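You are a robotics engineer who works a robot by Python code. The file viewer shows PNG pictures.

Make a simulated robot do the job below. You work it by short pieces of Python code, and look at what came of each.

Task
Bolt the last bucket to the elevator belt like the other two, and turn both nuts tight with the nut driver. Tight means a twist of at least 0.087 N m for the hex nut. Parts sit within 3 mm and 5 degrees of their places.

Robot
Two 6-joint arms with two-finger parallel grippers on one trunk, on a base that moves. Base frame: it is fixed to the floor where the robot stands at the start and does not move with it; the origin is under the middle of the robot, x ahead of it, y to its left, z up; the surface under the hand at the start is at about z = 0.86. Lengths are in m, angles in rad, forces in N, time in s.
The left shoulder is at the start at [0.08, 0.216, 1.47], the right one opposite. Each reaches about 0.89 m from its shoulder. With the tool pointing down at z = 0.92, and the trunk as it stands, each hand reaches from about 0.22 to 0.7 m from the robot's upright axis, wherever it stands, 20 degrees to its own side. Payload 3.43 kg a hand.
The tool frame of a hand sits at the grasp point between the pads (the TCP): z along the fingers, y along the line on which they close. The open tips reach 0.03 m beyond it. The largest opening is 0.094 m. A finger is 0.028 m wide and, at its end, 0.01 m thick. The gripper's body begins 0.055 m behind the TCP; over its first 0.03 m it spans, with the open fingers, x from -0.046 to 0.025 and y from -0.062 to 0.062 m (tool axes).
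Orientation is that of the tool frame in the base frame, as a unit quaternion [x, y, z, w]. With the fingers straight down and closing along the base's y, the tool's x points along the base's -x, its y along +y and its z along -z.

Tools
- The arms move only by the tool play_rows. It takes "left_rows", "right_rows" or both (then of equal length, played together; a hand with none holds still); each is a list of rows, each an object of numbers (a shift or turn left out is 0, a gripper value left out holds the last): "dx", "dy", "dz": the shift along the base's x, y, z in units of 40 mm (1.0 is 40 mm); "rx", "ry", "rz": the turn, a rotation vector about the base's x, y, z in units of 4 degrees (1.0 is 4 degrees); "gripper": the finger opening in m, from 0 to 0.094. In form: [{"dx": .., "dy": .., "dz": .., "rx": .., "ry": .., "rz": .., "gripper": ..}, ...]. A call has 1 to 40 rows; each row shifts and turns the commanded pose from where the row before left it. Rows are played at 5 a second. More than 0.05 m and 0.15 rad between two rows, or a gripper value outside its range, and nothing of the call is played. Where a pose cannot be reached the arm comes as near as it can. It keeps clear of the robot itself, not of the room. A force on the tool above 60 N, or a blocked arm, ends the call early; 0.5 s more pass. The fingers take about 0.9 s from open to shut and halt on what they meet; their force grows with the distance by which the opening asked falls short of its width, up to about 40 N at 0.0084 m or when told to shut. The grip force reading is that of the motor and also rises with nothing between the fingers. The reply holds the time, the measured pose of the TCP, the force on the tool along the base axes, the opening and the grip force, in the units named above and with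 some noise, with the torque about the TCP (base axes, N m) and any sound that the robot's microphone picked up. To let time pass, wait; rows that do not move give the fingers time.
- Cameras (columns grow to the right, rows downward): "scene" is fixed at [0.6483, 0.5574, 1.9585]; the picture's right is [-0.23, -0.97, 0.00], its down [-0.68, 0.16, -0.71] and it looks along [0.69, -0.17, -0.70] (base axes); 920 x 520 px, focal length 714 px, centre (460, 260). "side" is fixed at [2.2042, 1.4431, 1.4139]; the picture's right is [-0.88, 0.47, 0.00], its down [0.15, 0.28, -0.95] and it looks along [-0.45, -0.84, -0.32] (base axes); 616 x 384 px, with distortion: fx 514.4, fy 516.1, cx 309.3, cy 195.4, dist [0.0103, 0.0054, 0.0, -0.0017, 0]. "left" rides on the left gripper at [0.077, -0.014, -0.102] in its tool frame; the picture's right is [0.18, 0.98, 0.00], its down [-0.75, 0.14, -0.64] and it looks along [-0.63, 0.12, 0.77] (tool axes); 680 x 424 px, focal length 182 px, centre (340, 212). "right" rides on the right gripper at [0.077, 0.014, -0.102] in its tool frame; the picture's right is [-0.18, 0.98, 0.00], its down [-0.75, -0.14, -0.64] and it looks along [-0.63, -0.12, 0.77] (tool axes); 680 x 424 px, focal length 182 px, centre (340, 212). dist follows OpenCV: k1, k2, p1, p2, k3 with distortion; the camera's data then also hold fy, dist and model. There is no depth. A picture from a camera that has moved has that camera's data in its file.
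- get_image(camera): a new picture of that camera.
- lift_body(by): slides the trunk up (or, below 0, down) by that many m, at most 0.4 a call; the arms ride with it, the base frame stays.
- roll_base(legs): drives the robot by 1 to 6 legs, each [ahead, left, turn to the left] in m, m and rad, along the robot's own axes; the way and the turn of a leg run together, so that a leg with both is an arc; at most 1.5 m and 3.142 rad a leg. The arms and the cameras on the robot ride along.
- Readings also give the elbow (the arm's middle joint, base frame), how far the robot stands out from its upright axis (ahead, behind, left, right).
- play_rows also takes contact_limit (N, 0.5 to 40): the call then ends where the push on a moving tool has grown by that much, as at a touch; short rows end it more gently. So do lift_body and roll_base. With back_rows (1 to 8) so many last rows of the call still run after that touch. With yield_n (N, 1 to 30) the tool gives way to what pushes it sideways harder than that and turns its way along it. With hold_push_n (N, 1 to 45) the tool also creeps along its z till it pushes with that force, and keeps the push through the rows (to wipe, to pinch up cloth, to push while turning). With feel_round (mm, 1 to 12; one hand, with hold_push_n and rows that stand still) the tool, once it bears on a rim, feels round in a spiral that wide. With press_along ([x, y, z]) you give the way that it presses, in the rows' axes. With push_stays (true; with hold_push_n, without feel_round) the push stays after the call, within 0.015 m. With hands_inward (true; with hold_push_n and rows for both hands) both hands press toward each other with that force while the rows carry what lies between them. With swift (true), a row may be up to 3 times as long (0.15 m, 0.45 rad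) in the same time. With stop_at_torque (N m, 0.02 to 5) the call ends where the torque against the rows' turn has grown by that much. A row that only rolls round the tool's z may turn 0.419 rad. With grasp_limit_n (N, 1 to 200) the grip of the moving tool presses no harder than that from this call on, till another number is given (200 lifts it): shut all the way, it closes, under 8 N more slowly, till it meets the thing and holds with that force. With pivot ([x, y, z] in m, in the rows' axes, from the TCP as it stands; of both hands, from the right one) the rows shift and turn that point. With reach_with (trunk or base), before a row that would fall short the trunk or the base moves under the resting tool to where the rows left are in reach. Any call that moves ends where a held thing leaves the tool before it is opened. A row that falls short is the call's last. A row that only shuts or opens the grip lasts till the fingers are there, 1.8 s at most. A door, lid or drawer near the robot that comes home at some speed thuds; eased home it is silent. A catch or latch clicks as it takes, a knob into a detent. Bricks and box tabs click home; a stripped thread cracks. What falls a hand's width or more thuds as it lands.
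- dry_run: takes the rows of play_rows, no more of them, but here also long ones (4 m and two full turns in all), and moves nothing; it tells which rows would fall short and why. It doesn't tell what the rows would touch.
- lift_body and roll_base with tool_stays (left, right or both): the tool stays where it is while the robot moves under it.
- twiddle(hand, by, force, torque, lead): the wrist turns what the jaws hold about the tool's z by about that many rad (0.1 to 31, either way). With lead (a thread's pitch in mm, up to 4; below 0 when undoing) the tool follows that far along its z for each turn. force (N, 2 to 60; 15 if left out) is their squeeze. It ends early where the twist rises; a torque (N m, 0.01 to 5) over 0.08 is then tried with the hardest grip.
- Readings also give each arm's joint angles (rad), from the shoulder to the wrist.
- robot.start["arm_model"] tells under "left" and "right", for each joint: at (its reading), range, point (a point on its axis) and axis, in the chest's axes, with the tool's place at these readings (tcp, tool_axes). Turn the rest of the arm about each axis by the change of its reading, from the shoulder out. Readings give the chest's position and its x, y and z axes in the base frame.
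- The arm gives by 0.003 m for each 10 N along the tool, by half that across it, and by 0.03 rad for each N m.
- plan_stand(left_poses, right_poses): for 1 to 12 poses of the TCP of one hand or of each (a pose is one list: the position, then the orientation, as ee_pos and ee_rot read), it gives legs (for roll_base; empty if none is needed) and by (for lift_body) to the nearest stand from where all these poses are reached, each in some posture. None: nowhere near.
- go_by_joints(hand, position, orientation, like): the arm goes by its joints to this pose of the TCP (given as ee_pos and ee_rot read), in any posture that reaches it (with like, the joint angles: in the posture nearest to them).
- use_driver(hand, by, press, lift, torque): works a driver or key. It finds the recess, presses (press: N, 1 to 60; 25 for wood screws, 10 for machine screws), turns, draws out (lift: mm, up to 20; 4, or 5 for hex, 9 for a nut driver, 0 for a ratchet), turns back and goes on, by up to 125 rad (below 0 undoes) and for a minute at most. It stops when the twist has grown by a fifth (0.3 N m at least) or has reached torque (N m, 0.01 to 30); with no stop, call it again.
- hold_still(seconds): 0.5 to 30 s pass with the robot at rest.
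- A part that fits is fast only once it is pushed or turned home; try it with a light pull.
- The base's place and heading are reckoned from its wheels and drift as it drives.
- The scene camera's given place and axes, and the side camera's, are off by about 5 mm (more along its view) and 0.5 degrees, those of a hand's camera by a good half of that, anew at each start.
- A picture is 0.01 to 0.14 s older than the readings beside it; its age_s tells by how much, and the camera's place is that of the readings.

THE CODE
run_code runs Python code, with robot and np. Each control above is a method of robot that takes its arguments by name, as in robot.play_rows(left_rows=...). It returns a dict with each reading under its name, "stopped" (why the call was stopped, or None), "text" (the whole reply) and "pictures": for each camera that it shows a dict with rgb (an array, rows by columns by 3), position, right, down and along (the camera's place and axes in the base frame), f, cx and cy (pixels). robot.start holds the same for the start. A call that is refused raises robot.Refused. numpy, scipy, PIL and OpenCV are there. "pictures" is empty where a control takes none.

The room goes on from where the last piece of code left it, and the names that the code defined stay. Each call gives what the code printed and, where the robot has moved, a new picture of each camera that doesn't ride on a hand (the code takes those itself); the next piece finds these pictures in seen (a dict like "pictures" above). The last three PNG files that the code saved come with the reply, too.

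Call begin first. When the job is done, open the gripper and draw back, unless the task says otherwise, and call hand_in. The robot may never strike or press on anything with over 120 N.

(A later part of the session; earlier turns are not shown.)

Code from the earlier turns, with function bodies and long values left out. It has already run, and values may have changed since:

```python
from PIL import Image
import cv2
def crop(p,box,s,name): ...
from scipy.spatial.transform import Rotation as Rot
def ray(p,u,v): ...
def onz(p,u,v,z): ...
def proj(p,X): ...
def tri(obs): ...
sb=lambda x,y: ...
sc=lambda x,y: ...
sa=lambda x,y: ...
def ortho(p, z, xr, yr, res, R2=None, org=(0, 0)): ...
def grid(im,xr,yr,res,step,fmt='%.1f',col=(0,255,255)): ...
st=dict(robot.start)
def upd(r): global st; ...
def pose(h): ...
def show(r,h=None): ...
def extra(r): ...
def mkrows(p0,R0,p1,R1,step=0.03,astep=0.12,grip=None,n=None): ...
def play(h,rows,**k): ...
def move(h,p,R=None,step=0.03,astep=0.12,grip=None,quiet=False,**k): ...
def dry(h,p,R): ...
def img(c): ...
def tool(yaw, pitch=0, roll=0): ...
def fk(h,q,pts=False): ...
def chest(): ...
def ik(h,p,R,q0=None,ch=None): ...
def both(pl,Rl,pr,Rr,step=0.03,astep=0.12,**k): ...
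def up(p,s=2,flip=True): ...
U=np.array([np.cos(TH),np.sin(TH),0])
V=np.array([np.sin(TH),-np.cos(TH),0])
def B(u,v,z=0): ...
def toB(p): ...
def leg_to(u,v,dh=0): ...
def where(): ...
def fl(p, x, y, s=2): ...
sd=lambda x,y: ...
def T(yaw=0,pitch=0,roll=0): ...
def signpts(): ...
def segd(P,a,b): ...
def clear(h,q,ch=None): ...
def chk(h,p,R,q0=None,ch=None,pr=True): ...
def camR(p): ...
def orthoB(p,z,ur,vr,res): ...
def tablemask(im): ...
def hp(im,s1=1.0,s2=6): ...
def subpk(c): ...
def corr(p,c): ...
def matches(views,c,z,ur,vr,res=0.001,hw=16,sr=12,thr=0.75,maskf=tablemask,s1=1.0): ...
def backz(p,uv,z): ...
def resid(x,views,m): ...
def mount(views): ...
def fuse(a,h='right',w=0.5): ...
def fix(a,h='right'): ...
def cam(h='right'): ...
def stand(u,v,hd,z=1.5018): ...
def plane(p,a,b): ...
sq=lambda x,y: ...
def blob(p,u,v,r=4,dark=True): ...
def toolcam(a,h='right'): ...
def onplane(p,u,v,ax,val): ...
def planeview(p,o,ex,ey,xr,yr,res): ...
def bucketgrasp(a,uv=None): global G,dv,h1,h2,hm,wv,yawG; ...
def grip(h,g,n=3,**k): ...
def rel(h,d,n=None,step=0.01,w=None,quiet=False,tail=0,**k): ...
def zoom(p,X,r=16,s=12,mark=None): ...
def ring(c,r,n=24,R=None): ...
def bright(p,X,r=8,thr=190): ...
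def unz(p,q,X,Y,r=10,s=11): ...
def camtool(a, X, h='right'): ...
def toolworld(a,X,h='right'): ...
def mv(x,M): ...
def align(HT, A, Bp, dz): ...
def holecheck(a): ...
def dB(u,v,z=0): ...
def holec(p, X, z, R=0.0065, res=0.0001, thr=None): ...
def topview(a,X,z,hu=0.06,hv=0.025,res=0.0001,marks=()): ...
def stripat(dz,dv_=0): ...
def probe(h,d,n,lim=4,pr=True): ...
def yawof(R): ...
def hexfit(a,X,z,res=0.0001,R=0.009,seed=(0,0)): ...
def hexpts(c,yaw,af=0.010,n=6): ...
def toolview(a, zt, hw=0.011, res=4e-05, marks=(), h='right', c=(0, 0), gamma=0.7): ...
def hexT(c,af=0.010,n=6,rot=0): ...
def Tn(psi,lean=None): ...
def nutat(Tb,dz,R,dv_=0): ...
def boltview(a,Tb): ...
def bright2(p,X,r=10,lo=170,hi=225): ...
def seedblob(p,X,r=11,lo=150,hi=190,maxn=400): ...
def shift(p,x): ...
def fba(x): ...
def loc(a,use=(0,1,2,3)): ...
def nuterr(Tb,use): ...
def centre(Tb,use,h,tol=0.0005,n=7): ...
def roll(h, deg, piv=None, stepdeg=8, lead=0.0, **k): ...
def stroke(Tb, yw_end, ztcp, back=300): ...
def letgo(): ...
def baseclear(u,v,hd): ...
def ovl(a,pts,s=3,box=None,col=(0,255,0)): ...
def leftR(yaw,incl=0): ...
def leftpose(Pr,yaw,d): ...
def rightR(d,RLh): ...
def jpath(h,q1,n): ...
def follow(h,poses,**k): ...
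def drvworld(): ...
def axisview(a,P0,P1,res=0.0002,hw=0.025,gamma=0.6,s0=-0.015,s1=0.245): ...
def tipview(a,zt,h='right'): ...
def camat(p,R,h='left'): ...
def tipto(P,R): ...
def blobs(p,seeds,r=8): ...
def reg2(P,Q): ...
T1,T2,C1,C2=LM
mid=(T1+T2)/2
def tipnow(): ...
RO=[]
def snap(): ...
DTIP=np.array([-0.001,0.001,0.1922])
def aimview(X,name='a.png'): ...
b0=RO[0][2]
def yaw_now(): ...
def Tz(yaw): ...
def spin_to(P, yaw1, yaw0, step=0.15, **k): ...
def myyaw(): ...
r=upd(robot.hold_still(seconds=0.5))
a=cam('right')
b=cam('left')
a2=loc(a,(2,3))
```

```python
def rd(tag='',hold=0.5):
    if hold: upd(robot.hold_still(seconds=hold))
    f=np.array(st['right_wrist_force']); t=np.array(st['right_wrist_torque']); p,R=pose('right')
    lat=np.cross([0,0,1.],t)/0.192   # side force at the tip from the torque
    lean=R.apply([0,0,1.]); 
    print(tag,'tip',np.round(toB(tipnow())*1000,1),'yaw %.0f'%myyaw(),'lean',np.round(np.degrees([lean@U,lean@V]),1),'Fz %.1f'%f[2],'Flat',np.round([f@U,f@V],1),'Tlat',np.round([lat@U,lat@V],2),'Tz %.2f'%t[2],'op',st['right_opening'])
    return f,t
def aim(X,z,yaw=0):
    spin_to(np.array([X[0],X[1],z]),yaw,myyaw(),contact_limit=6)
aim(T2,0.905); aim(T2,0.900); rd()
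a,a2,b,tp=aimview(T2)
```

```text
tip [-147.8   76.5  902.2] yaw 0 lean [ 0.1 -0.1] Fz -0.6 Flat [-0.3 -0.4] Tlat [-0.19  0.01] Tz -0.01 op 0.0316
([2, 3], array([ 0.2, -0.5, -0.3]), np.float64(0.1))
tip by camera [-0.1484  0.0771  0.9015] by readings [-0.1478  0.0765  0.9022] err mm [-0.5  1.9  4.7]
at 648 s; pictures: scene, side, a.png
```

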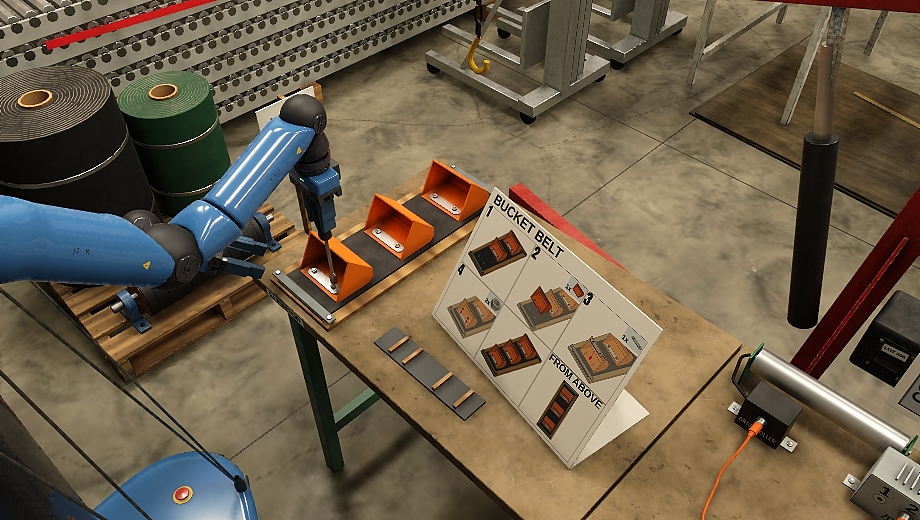

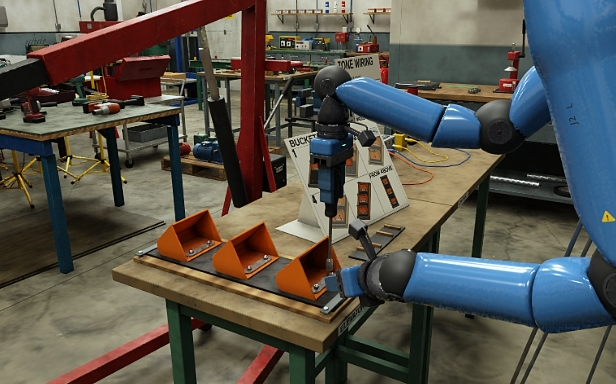

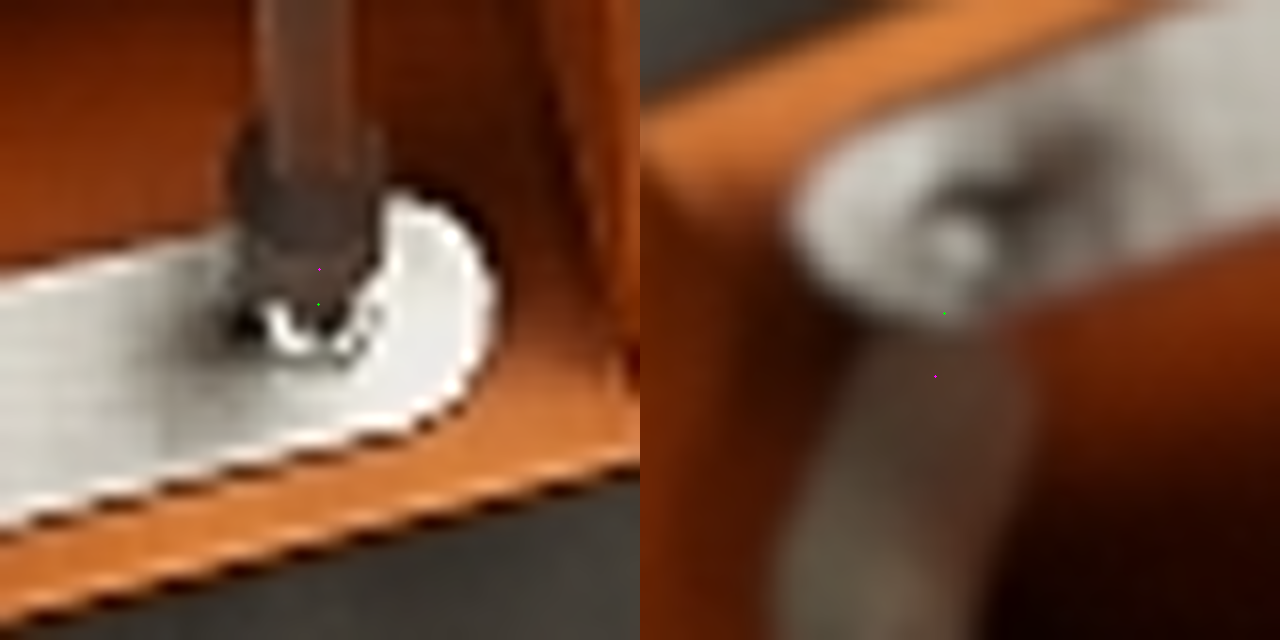

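```python
a_now=a
aim(mid,0.905); aim(mid,0.892); rd()
a=cam('right'); b=cam('left')
def tv(a): return toolview(a,0.1922,0.015,0.00006,marks=[(ring(DTIP,0.007),(0,255,0)),(DTIP[None],(255,0,255))],gamma=0.8)
def hv(a): return cv2.resize(a['rgb'][100:260,300:390],None,fx=5,fy=5,interpolation=cv2.INTER_CUBIC)[::-1,::-1]
Image.fromarray(np.hstack([tv(RO[0][1]),tv(RO[2][1]),tv(a)])).save('a.png')
Image.fromarray((255*(np.hstack([hv(RO[0][1]),hv(a)])/255.)**0.6).astype(np.uint8)).save('b.png')
```

```text
tip [-116.2   73.   891.1] yaw -0 lean [-0.1  0.2] Fz -0.8 Flat [0.5 0.5] Tlat [-0.11 -0.13] Tz -0.01 op 0.0316
at 652 s; pictures: scene, side, a.png, b.png
```

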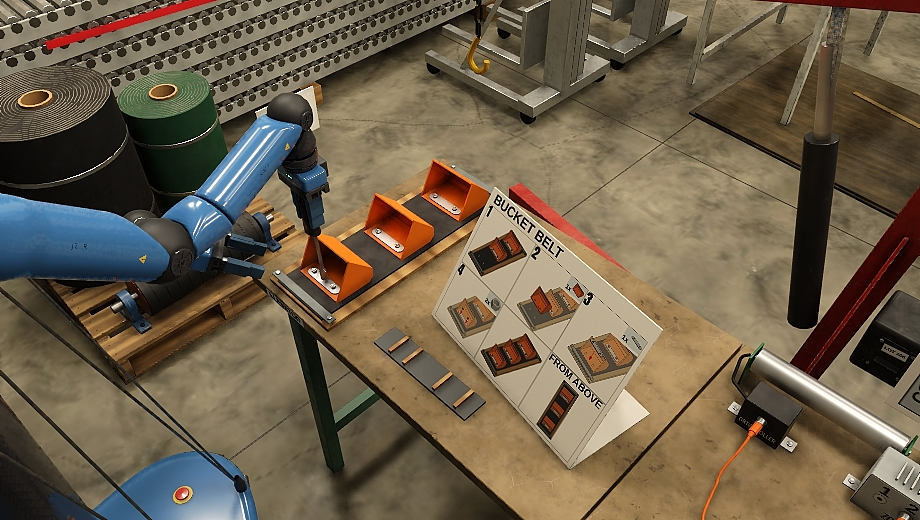

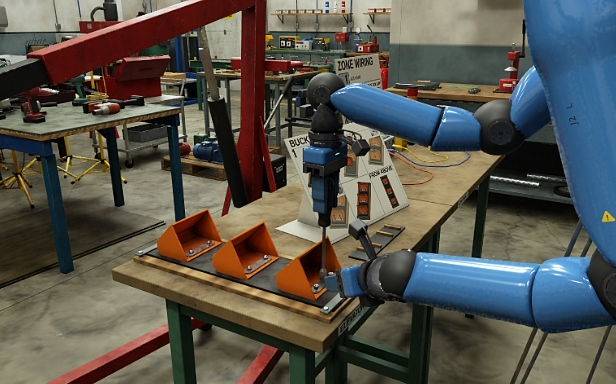

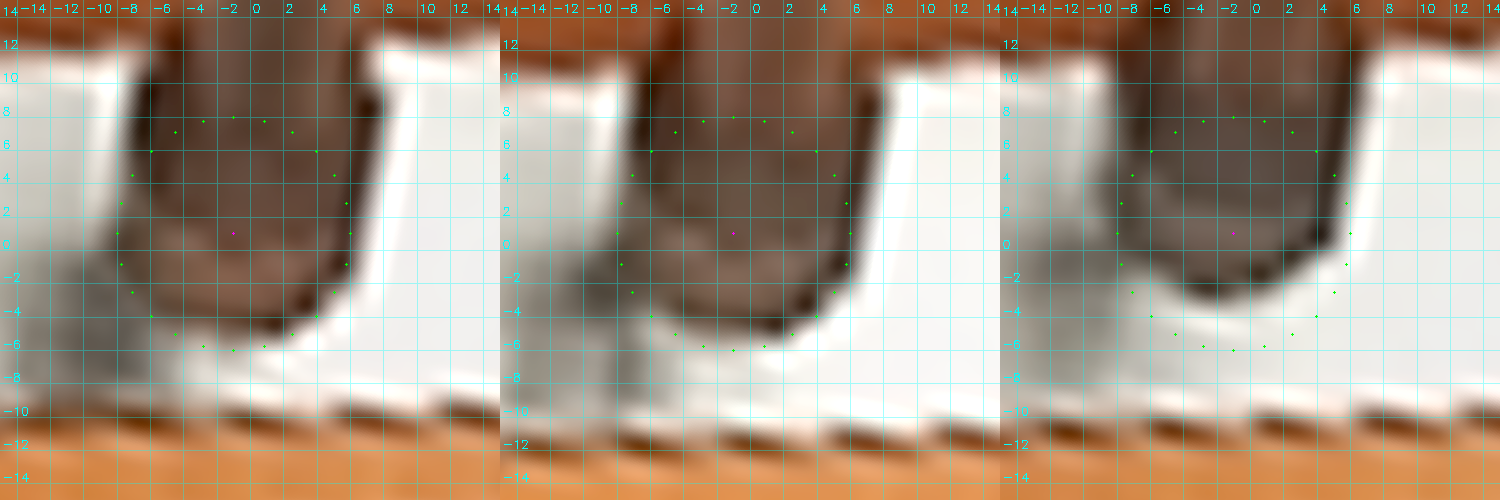

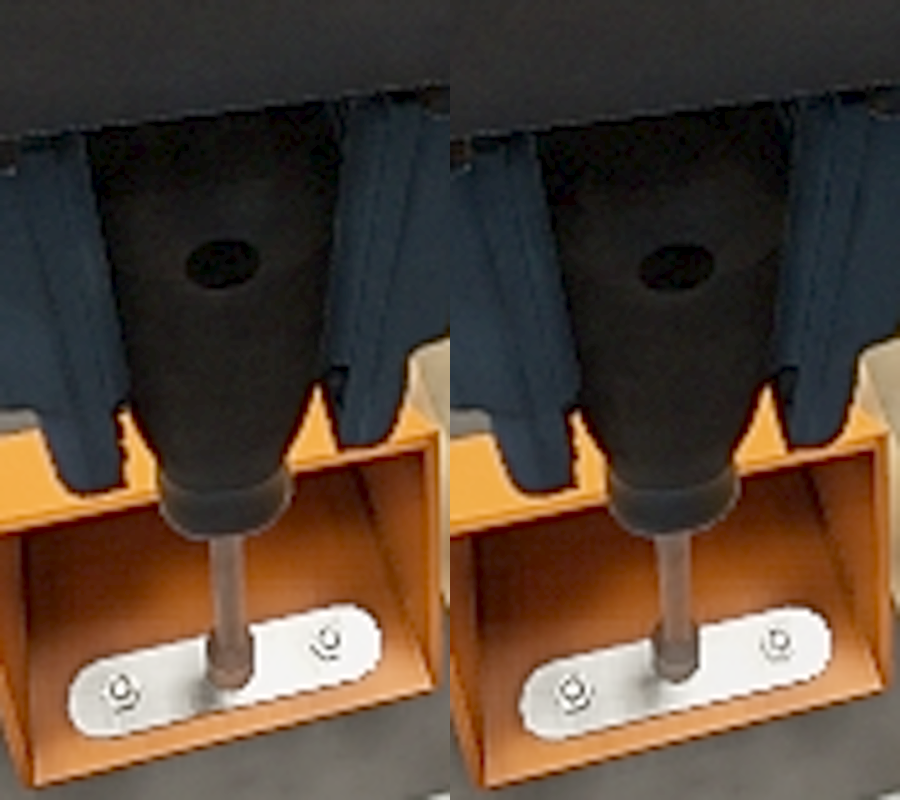

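```python
DTIP=np.array([-0.0036,0.0016,0.1922])
aim(mid,0.905); aim(T2,0.905); aim(T2,0.8995); rd()
a,a2,b,tp=aimview(T2)
```

```text
tip [-148.    76.3  900.4] yaw -0 lean [ 0.  -0.2] Fz -0.3 Flat [-0.2  0.3] Tlat [-0.21  0.05] Tz 0.01 op 0.0316
([2, 3], array([ 0.1, -0.1, -0.4]), np.float64(0.08))
tip by camera [-0.1479  0.0771  0.9001] by readings [-0.148   0.0763  0.9004] err mm [0.  1.9 3.4]
at 656 s; pictures: scene, side, a.png
```

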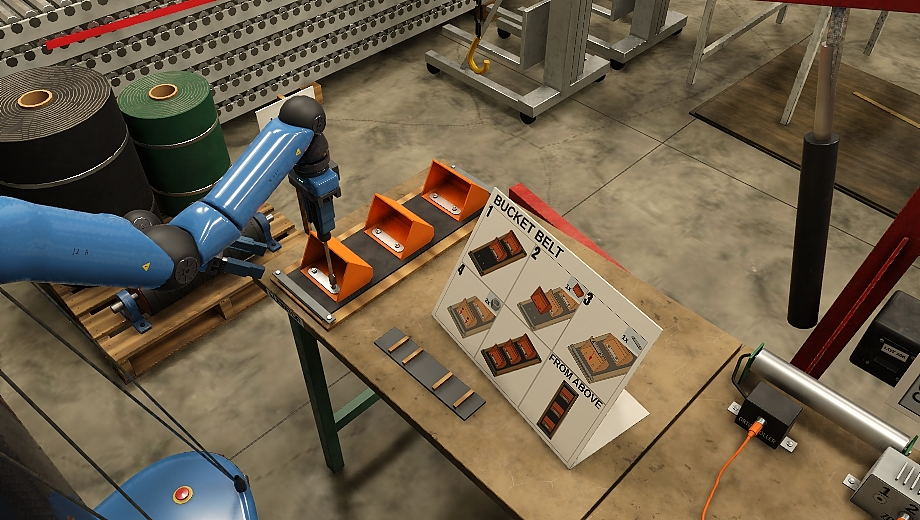

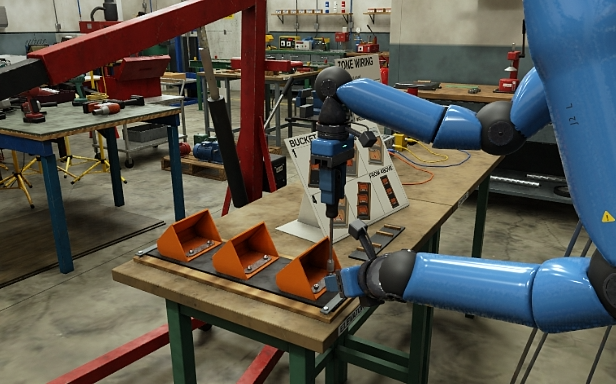

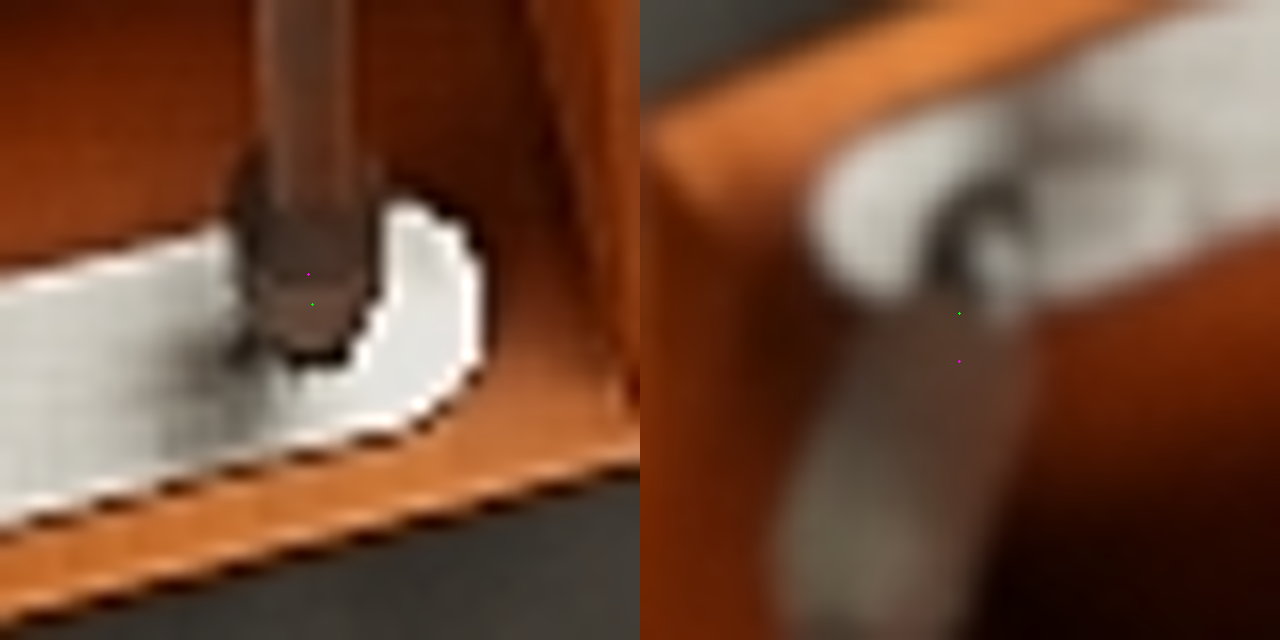

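```python
def nud(du,dv,dz,tail=2,**k):
    return rel('right',dB(du,dv,dz)/1000,n=1,tail=tail,quiet=True,**k)
nud(0,-1.3,-1); rd()
for i in range(11):
    nud(0,0,-1); f,t=rd(i)
    if f[2]>1.5: break
a,a2,b,tp=aimview(T2)
```

```text
tip [-147.4   76.4  898. ] yaw -0 lean [ 0.  -0.2] Fz -1.0 Flat [ 0.1 -0.5] Tlat [-0.09 -0.05] Tz 0.00 op 0.0316
0 tip [-147.8   74.2  897.3] yaw -0 lean [ 0.  -0.2] Fz -0.9 Flat [ 0.5 -0.5] Tlat [-0.14  0.03] Tz 0.00 op 0.0316
1 tip [-147.5   74.8  896.3] yaw -0 lean [ 0.  -0.2] Fz -0.7 Flat [-0.1  0.6] Tlat [-0.2   0.12] Tz 0.01 op 0.0316
2 tip [-147.1   74.5  895.7] yaw -0 lean [ 0.  -0.2] Fz -1.1 Flat [ 0.2 -0.3] Tlat [-0.01  0.12] Tz 0.02 op 0.0316
3 tip [-148.1   73.7  895.1] yaw -0 lean [ 0.  -0.2] Fz -1.2 Flat [-0.1 -0.3] Tlat [-0.1   0.06] Tz 0.00 op 0.0316
4 tip [-147.    74.2  893.8] yaw -0 lean [ 0.  -0.2] Fz -0.6 Flat [ 0.  -0.2] Tlat [0.09 0.05] Tz 0.00 op 0.0316
5 tip [-146.7   74.2  893.6] yaw -0 lean [ 0.1 -0.2] Fz 1.0 Flat [-0.6 -0.3] Tlat [ 0.15 -0.34] Tz 0.02 op 0.0316
6 tip [-148.5   73.4  894.9] yaw -0 lean [ 0.2 -0.3] Fz 3.3 Flat [ 0.5 -0.9] Tlat [ 0.31 -0.6 ] Tz 0.03 op 0.0316
([2, 3], array([ 0.6, -0.4, -0.2]), np.float64(0.09))
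tip by camera [-0.1476  0.0753  0.8942] by readings [-0.1485  0.0734  0.8949] err mm [ 0.3  0.  -2.6]
at 666 s; pictures: scene, side, a.png
```

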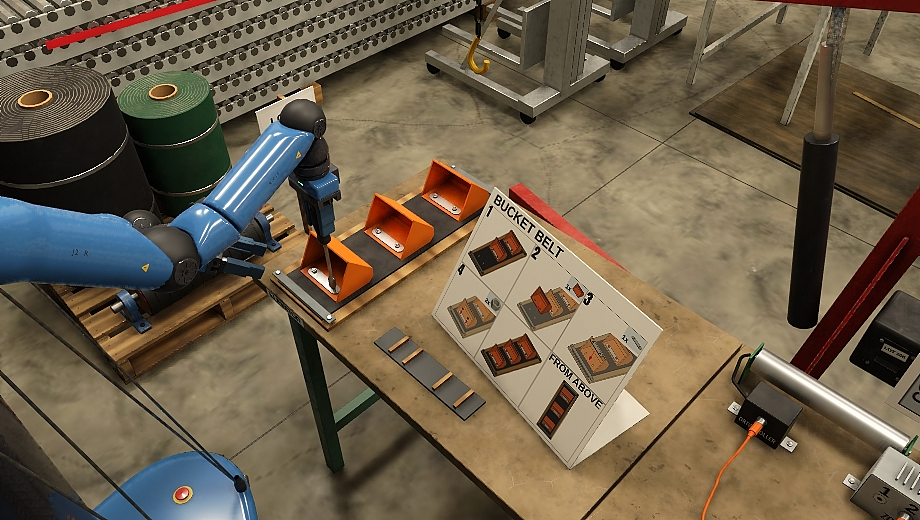

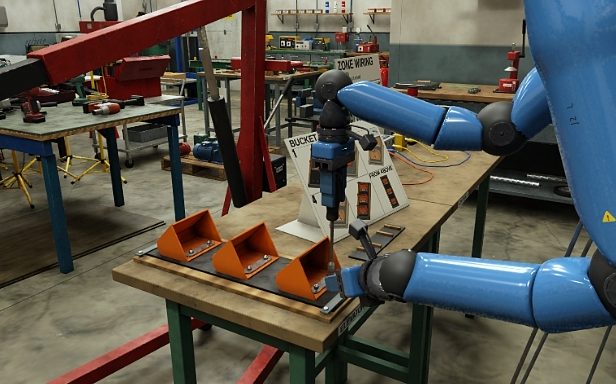

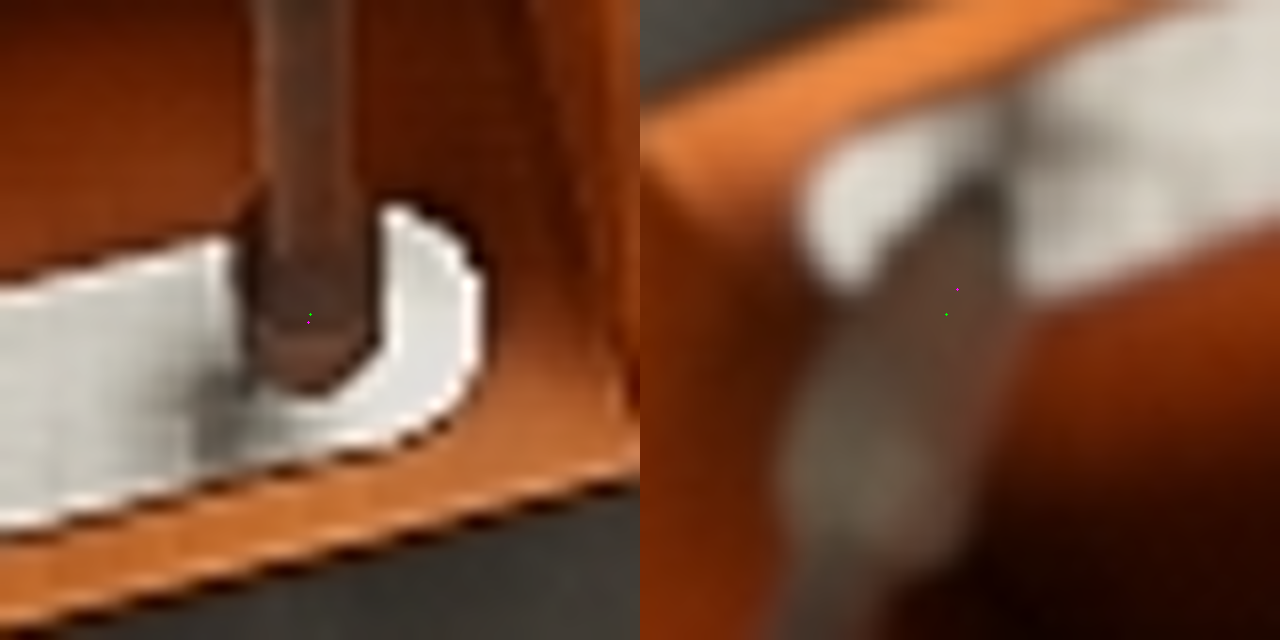

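```python
def turn(deg,n=None,dz=0,tail=1,**k):
    # deg>0 tightens (clockwise from above); about the driver's tip
    n=n or max(1,int(np.ceil(abs(deg)/8)))
    R=pose('right')[1]
    rows=[{'rz':-deg/n/4,'dz':dz/n/40} for _ in range(n)]+[{}]*tail
    out=None
    for i in range(0,len(rows),40):
        R=pose('right')[1]
        out=upd(robot.play_rows(right_rows=rows[i:i+40],pivot=[float(x) for x in R.apply(DTIP)],**k))
        if out['stopped']: print('STOP',out['stopped']); break
    if 'sound' in out['text'].lower() or 'heard' in out['text'].lower(): extra(out)
    return out
for i in range(7):
    r=turn(10,2); f,t=rd(i)
    if f[2]<0.5: break
```

```text
0 tip [-146.9   74.7  893.8] yaw -10 lean [ 0.2 -0.2] Fz 2.8 Flat [1.1 0.2] Tlat [ 0.23 -0.47] Tz 0.01 op 0.0316
1 tip [-146.5   75.4  893.5] yaw -20 lean [ 0.2 -0.2] Fz 3.7 Flat [ 0.6 -0.6] Tlat [ 0.29 -0.37] Tz -0.03 op 0.0316
2 tip [-147.8   74.7  893.3] yaw -30 lean [-0.1  0. ] Fz 4.0 Flat [0.3 0.2] Tlat [-0.1  -0.43] Tz 0.03 op 0.0316
3 tip [-147.4   74.5  893.4] yaw -40 lean [-0.1  0.1] Fz 5.0 Flat [-0.3 -0.4] Tlat [-0.17 -0.41] Tz -0.02 op 0.0316
4 tip [-147.4   75.7  893.8] yaw -50 lean [-0.1  0.1] Fz 4.5 Flat [-0.1  0.2] Tlat [-0.18 -0.3 ] Tz 0.00 op 0.0316
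5 tip [-146.8   75.2  895. ] yaw -60 lean [-0.1  0.2] Fz 3.8 Flat [-0.3 -1.1] Tlat [-0.1  -0.24] Tz -0.01 op 0.0316
6 tip [-147.1   75.2  894.9] yaw -70 lean [-0.   0.5] Fz 4.6 Flat [-0.9 -0.4] Tlat [-0.25 -0.4 ] Tz 0.02 op 0.0316
at 676 s; pictures: scene, side
```

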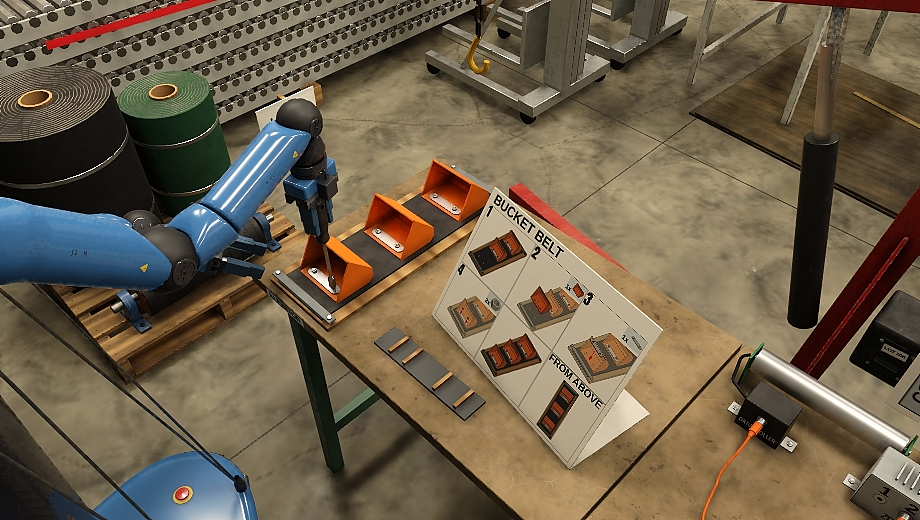

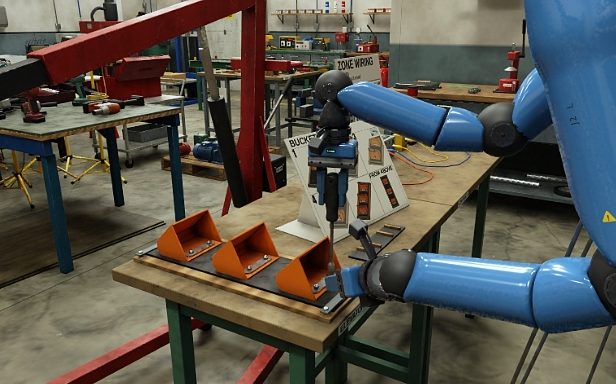

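```python
a_before=a2_mid=None
r=turn(20,3); rd()
nud(0,0,6,tail=1); rd(hold=0)
aim(T2,0.905,-90); aim(mid,0.905,0); aim(mid,0.892,0); rd()
a=cam('right'); b=cam('left'); a2=loc(a,(2,3))
def nutview(a2,X,z=0.895): 
    im=topview(a2,X,z,0.011,0.011,0.00005); return im
print(a2.get('lm'))
A90=a2
Image.fromarray(np.vstack([np.hstack([nutview(loc(RO[0][1],(2,3)),T2),nutview(a2,T2),nutview(a2,T1)]),])).save('a.png')
Image.fromarray(np.hstack([zoom(b0,mid,40,8)[120:520],zoom(b,proj(b0,mid)[0],40,8)[120:520]])).save('b.png')
```

```text
tip [-147.3   74.2  893. ] yaw -90 lean [-0.1  0.1] Fz 4.4 Flat [-0.1  0.2] Tlat [-0.46 -0.34] Tz -0.02 op 0.0316
 tip [-148.5   75.6  898.2] yaw -90 lean [-0.   0.1] Fz -0.3 Flat [-0.2  0.8] Tlat [-0.02 -0.07] Tz -0.01 op 0.0316
 tip [-115.8   75.3  892.1] yaw -0 lean [-0.4 -0.2] Fz -1.3 Flat [ 0.1 -0.1] Tlat [-0.1   0.06] Tz -0.02 op 0.0316
([2, 3], array([ 0.2, -0.1,  0.2]), np.float64(0.06))
at 683 s; pictures: scene, side, a.png, b.png
```

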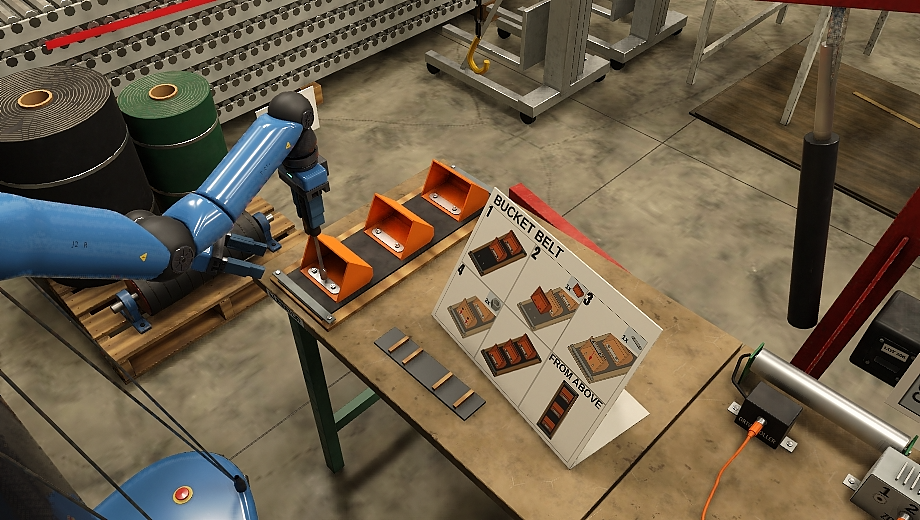

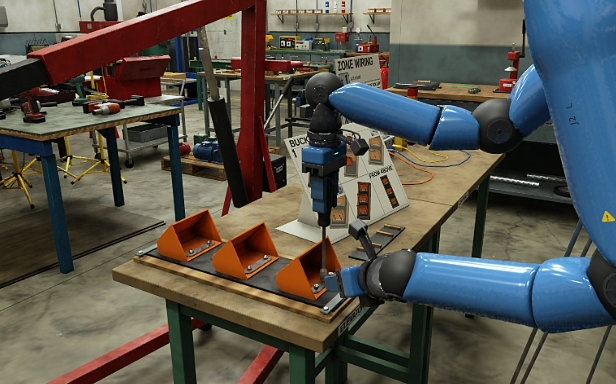

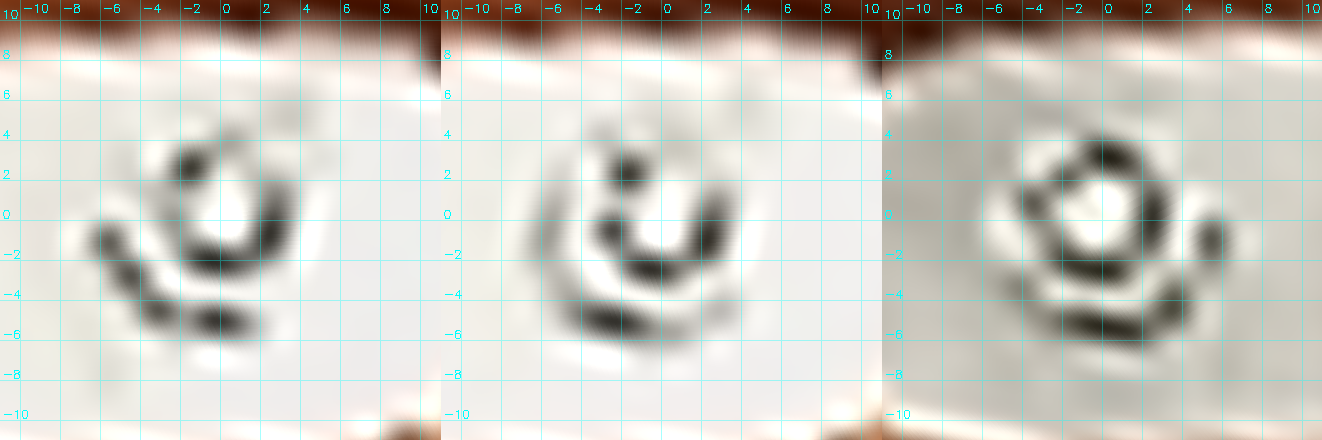

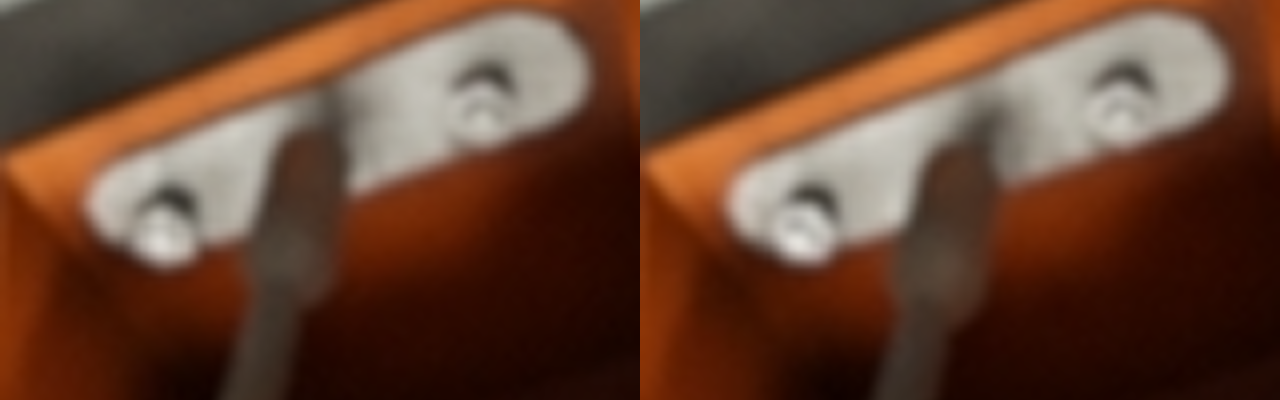

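```python
def meantip(n=4):
    ps=[]
    for i in range(n):
        upd(robot.get_image(camera='left')); ps.append(toB(tipnow()))
    return np.mean(ps,0)
def center(uv,z,tol=0.5,it=3):
    for i in range(it):
        t=meantip()*1000; e=np.array([uv[0]-t[0],uv[1]-t[1],z-t[2]])
        if np.hypot(*e[:2])<tol and abs(e[2])<1: break
        nud(*e)
    return meantip()*1000
def stroke(uv,ztop,y0=175,deg=320,push=4,tq=0.1):
    X=B(uv[0]/1000,uv[1]/1000,0)
    aim(X,(ztop+5)/1000,y0)
    t=center(uv,ztop+2); print('start',np.round(t,1))
    for i in range(14):
        nud(0,0,-1); upd(robot.hold_still(seconds=0.5)); f=st['right_wrist_force']
        if f[2]>0.8: break
    zc=meantip()*1000; rd('touch',0); print('   touch at',np.round(zc,1))
    for k in range(4):
        r=turn(deg/4,hold_push_n=push,stop_at_torque=tq); rd(k,0)
        if r['stopped']: extra(r); break
    ze=meantip()*1000; print('   end at',np.round(ze,1))
    return r,zc,ze
UV2=(-147.7,74.6)
aim(mid,0.905,0); aim(T2,0.905,0)
r,zc,ze=stroke(UV2,895)
b=cam('left'); Image.fromarray(zoom(b,T2,20,16)).save('a.png')
```

```text
start [-148.1   74.7  897. ]
touch tip [-147.4   74.4  893.5] yaw 175 lean [-0.2  0.1] Fz 3.1 Flat [-0.7  0.8] Tlat [-0.69  0.13] Tz 0.01 op 0.0316
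   touch at [-147.4   74.4  893.5]
0 tip [-148.2   72.8  893.1] yaw 95 lean [-0.1 -0.4] Fz 3.4 Flat [-0.6 -0.5] Tlat [-0.16 -1.14] Tz -0.03 op 0.0316
1 tip [-147.8   74.7  892.5] yaw 15 lean [0.6 0.3] Fz 2.7 Flat [ 0.3 -0.3] Tlat [ 1.16 -0.39] Tz -0.01 op 0.0316
2 tip [-146.3   76.6  889.8] yaw -65 lean [0.1 0.6] Fz -0.3 Flat [0.5 1.1] Tlat [-0.32  0.72] Tz -0.01 op 0.0316
3 tip [-147.8   74.7  885.8] yaw -145 lean [-0.6  0.2] Fz 3.2 Flat [-3.1  0.1] Tlat [-2.47  0.44] Tz 0.04 op 0.0316
   end at [-147.8   74.7  885.8]
at 709 s; pictures: scene, side, a.png
```

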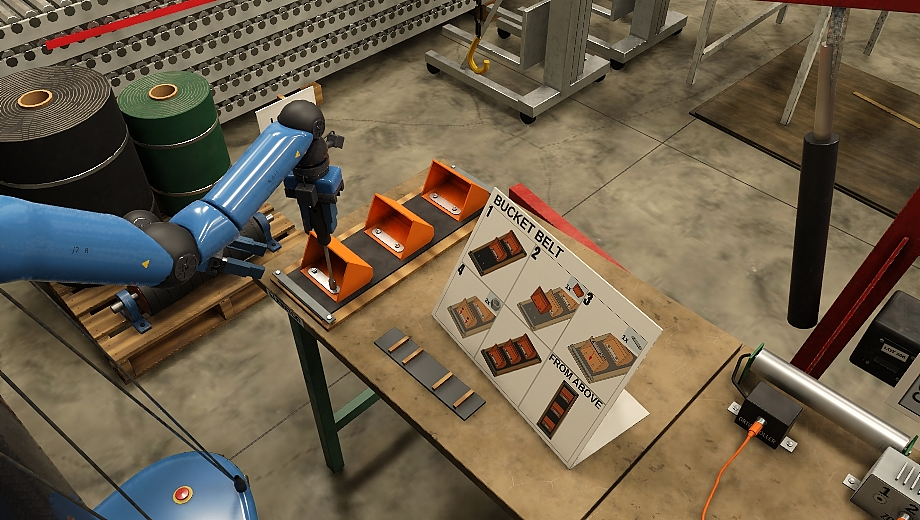

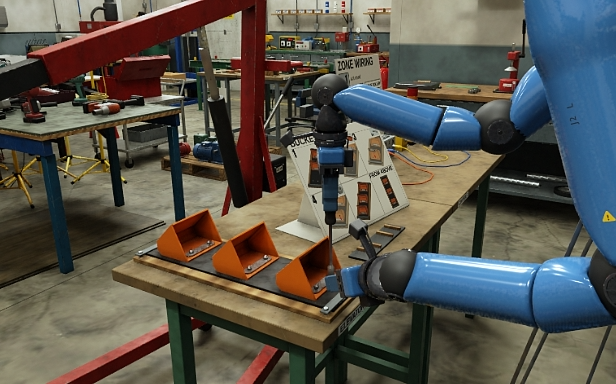

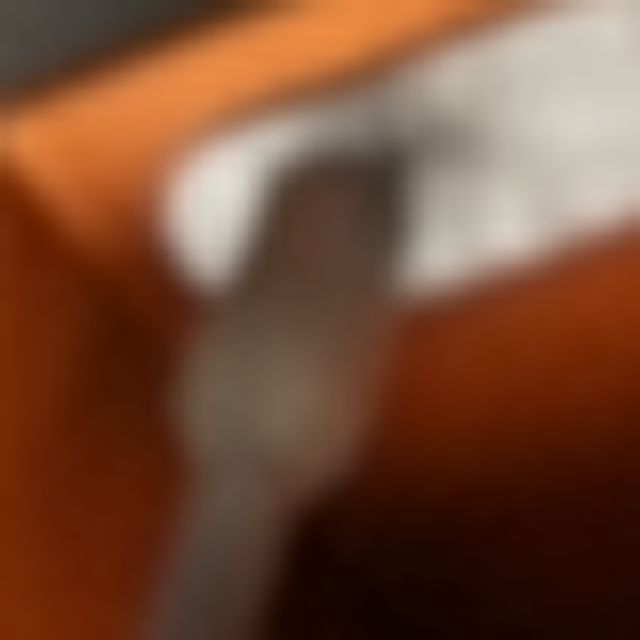

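```python
def turn(deg,n=None,dz=0,tail=1,**k):
    n=n or max(1,int(np.ceil(abs(deg)/8)))
    rows=[{'rz':-deg/n/4,'dz':dz/n/40} for _ in range(n)]+[{}]*tail
    out=None
    for i in range(0,len(rows),40):
        out=upd(robot.play_rows(right_rows=rows[i:i+40],pivot=[float(x) for x in Tz(myyaw()).apply(DTIP)],**k))
        if out['stopped']: print('STOP',out['stopped']); break
    return out
def sidef(n=3):
    ts=[]
    for i in range(n):
        upd(robot.get_image(camera='left')); ts.append(st['right_wrist_torque'])
    lat=np.cross([0,0,1.],np.mean(ts,0))/0.192
    return np.array([lat@U,lat@V])-[-0.08,0.0]
def relax(tol=0.35,it=3):
    for i in range(it):
        s=sidef()
        if np.linalg.norm(s)<tol: break
        d=np.clip(s*0.9,-2.5,2.5); nud(d[0],d[1],0)
    return sidef()
nud(0,0,2); print(relax()); rd(); print(np.round(meantip(6)*1000,1))
yend=myyaw(); print(yend)
for i in range(3): nud(0,0,4,tail=1); rd(i,0)
turn(-145); rd()
a=cam('right'); Image.fromarray(tv(a)).save('a.png')
```

```text
[-0.6059 -0.1773]
 tip [-147.4   74.2  886.3] yaw -145 lean [0. 0.] Fz -1.6 Flat [-0.5  0.2] Tlat [-0.58 -0.05] Tz -0.03 op 0.0317
[-147.4   74.2  886.3]
-144.7814736598158
0 tip [-148.7   75.9  892.2] yaw -145 lean [0. 0.] Fz -0.5 Flat [ 0.1 -1. ] Tlat [-0.46 -0.34] Tz 0.01 op 0.0317
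1 tip [-147.5   76.6  896.3] yaw -145 lean [0.3 0.2] Fz -0.6 Flat [ 0.1 -0.3] Tlat [-0.01 -0.19] Tz 0.03 op 0.0317
2 tip [-147.7   76.6  899.7] yaw -145 lean [0.2 0.2] Fz -1.2 Flat [-0.6  0.2] Tlat [ 0.07 -0.02] Tz -0.01 op 0.0317
 tip [-148.    74.1  900.3] yaw -0 lean [-0.1 -0.1] Fz -2.1 Flat [-0.2 -0.3] Tlat [0.02 0.07] Tz 0.02 op 0.0317
at 720 s; pictures: scene, side, a.png
```

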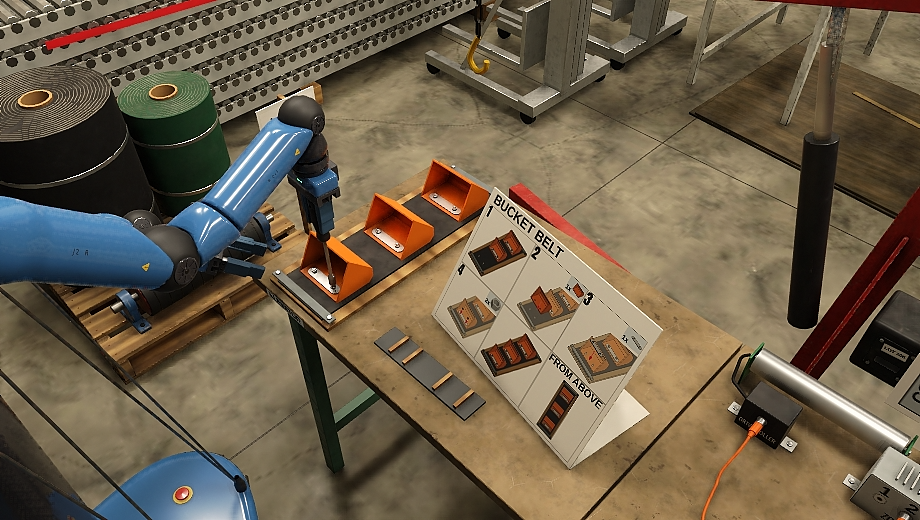

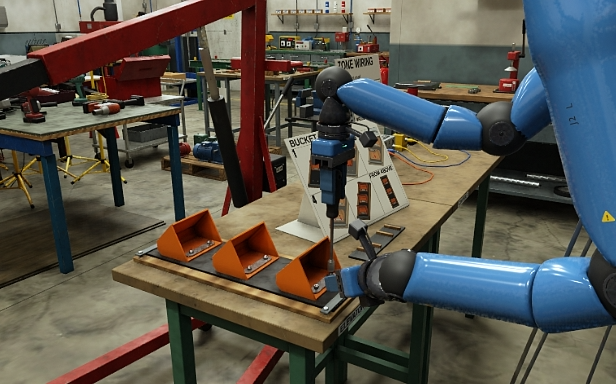

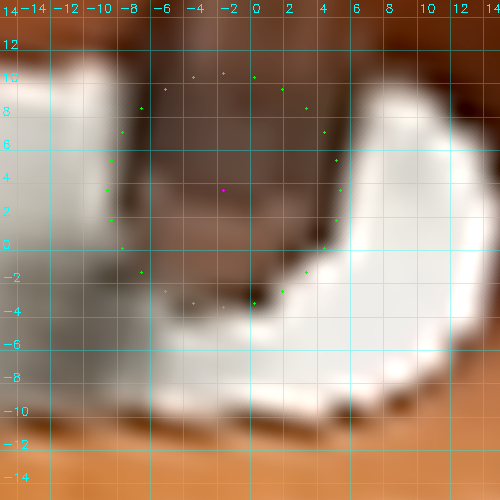

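```python
UV2=(-147.5,74.4)
def lower(zstop=887.0,nmax=16,lim=0.9):
    for i in range(nmax):
        nud(0,0,-1,tail=3); f=st['right_wrist_force']; z=tipnow()[2]*1000
        if f[2]>lim or z<zstop: break
    return meantip()*1000
turn(-(158-myyaw()))
print(np.round(center(UV2,897.5),1)); rd()
zc=lower(); rd('down',0); print(np.round(zc,1))
```

```text
[-147.6   75.2  897. ]
 tip [-147.6   75.1  896.9] yaw 158 lean [-0.  -0.1] Fz -1.2 Flat [-0.7  0.3] Tlat [-0.04 -0.03] Tz 0.04 op 0.0317
down tip [-145.9   74.4  893.4] yaw 158 lean [-0.  -0.1] Fz 3.4 Flat [ 0.2 -0.2] Tlat [-0.09 -0.05] Tz -0.02 op 0.0317
[-145.9   74.4  893.4]
at 731 s; pictures: scene, side
```

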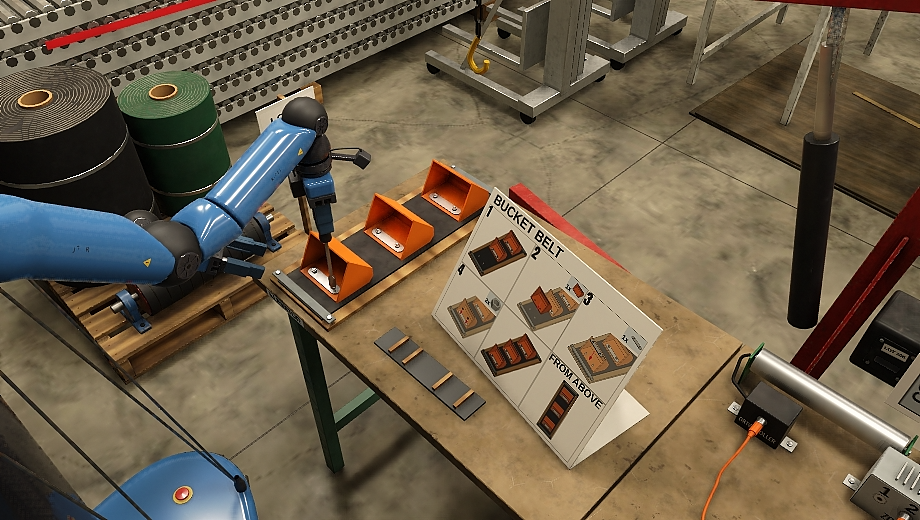

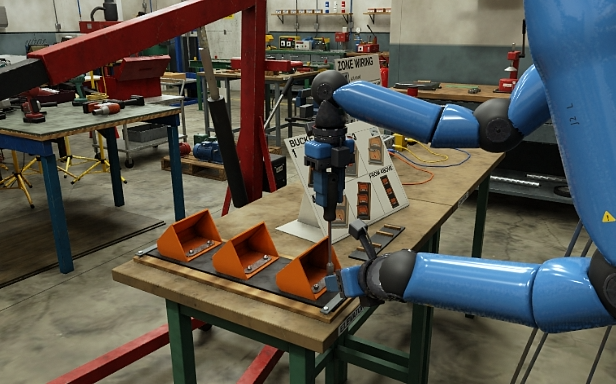

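```python
def meantip(n=4):
    ps=[]
    for i in range(n):
        upd(robot.hold_still(seconds=0.5)); ps.append(toB(tipnow()))
    return np.mean(ps,0)
def sidef(n=3):
    ts=[]
    for i in range(n):
        upd(robot.hold_still(seconds=0.5)); ts.append(st['right_wrist_torque'])
    lat=np.cross([0,0,1.],np.mean(ts,0))/0.192
    return np.array([lat@U,lat@V])-[-0.05,0.0]
print(np.round(meantip(6)*1000,1),sidef())
nud(0,0,2); print(np.round(center(UV2,894.5,0.4),1))
zc=lower(); rd('down',0); print(np.round(zc,1),sidef())
```

```text
[-145.9   74.4  893.4] [-0.1786 -0.0591]
[-147.9   73.8  895. ]
down tip [-148.2   75.6  893.1] yaw 158 lean [-0.1 -0.1] Fz 1.9 Flat [-0.2 -0.5] Tlat [-0.38 -0.48] Tz -0.05 op 0.0317
[-148.2   75.6  893.1] [-0.107  -0.3412]
at 754 s; pictures: scene, side
```

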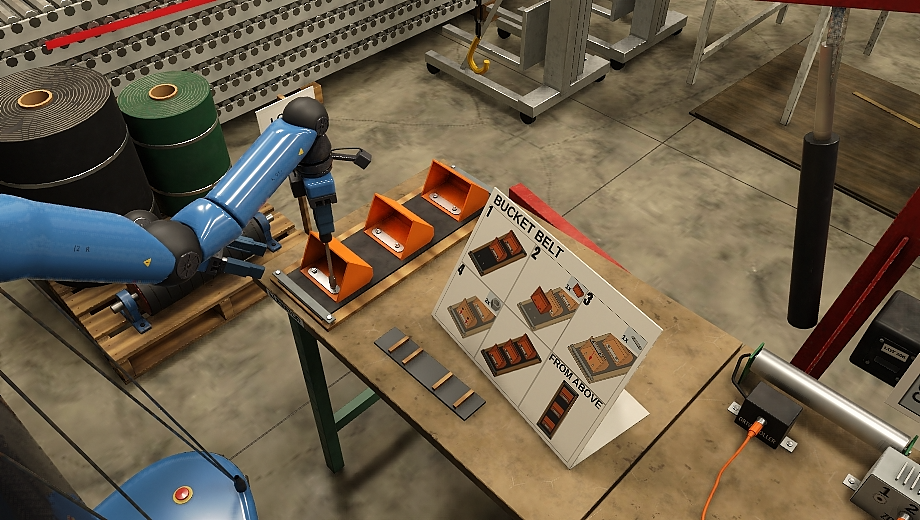

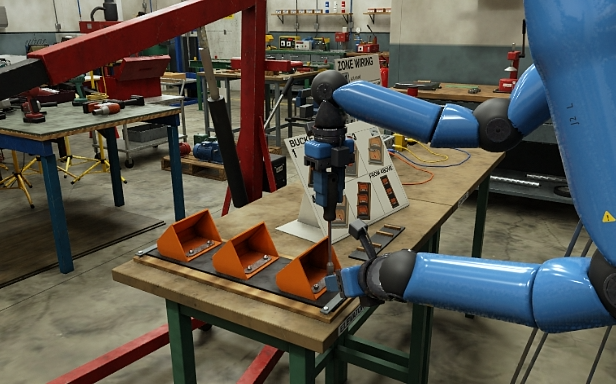

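```python
def turn_orbit(deg,rad,n=8,push=4,tq=0.12):
    ph=np.linspace(0,2*np.pi,n); pts=np.vstack([[0,0],np.c_[np.cos(ph[:-1]),np.sin(ph[:-1])]*rad,[0,0]])
    d=np.diff(pts,axis=0)
    rows=[{'rz':-deg/len(d)/4,'dx':float(x[0]/40),'dy':float(x[1]/40)} for x in d]+[{}]*2
    r=upd(robot.play_rows(right_rows=rows,pivot=[float(x) for x in Tz(myyaw()).apply(DTIP)],hold_push_n=push,stop_at_torque=tq))
    if r['stopped']: print('STOP',r['stopped']); extra(r)
    return r
def drive(ztouch,yend=-142,push=4,tq=0.12):
    # search until the socket sinks, then turn on to yend
    dropped=tipnow()[2]*1000<max(887.5,ztouch-2.5)
    while myyaw()>yend+3:
        left=myyaw()-yend
        if not dropped:
            r=turn_orbit(min(24,left),1.2,push=push,tq=tq); rd('s',0)
            dropped=tipnow()[2]*1000<max(887.0,ztouch-2.5)
        else:
            r=turn(min(80,left),hold_push_n=push,stop_at_torque=tq); rd('d',0)
            s=sidef(1)
            if np.linalg.norm(s)>0.8 and not r['stopped']: nud(*(np.clip(s*0.8,-2,2)),0)
        if r['stopped']: return r,dropped
    return r,dropped
r,dr=drive(893.1)
```

```text
s tip [-148.    75.5  893.9] yaw 134 lean [-0.4 -0.1] Fz 3.8 Flat [0. 0.] Tlat [-0.31 -0.19] Tz 0.03 op 0.0317
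s tip [-149.    76.4  894.3] yaw 110 lean [-0.5 -0. ] Fz 3.0 Flat [-1.   1.3] Tlat [-0.63  0.23] Tz -0.04 op 0.0317
s tip [-146.5   75.8  893.3] yaw 86 lean [0.2 0.2] Fz 4.0 Flat [-0.2 -0.2] Tlat [-0.31  0.3 ] Tz -0.02 op 0.0317
s tip [-148.2   75.2  893.1] yaw 62 lean [0.  0.2] Fz 2.1 Flat [-0.3 -0.1] Tlat [-0.51 -0.07] Tz 0.01 op 0.0317
s tip [-148.3   75.6  893. ] yaw 38 lean [-0.4 -0.1] Fz 2.2 Flat [-0.2 -0.4] Tlat [-0.53 -0.14] Tz 0.02 op 0.0317
s tip [-148.5   76.7  893. ] yaw 14 lean [-0.2  0.1] Fz 0.3 Flat [-0.4 -0.6] Tlat [-0.4  -0.25] Tz -0.02 op 0.0317
s tip [-147.7   75.1  893.8] yaw -10 lean [0.3 0.1] Fz 0.7 Flat [-1.1  0. ] Tlat [-0.   -0.49] Tz 0.01 op 0.0317
s tip [-148.2   76.6  893.5] yaw -34 lean [-0.1 -0.1] Fz 3.9 Flat [-0.2  0.3] Tlat [-0.3 -0. ] Tz 0.02 op 0.0317
s tip [-147.7   74.5  893.9] yaw -58 lean [-0.1  0. ] Fz 2.0 Flat [-0.3 -0.2] Tlat [-0.17 -0.41] Tz 0.03 op 0.0317
s tip [-145.7   76.   892.4] yaw -82 lean [ 0.2 -0.2] Fz 2.2 Flat [-0.5 -0.7] Tlat [ 0.05 -0.28] Tz 0.01 op 0.0317
s tip [-148.    76.7  892. ] yaw -106 lean [-0.2 -0.1] Fz 3.1 Flat [-0.6  0.7] Tlat [-0.41 -0.13] Tz 0.01 op 0.0317
s tip [-149.1   75.9  892.7] yaw -130 lean [ 0.1 -0.1] Fz 2.6 Flat [-0.8 -0.8] Tlat [-0.02 -0.56] Tz -0.04 op 0.0317
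s tip [-147.8   76.7  892.1] yaw -142 lean [ 0.1 -0.1] Fz 2.6 Flat [-0.9  0. ] Tlat [-0.43 -0.39] Tz 0.00 op 0.0317
at 783 s; pictures: scene, side
```

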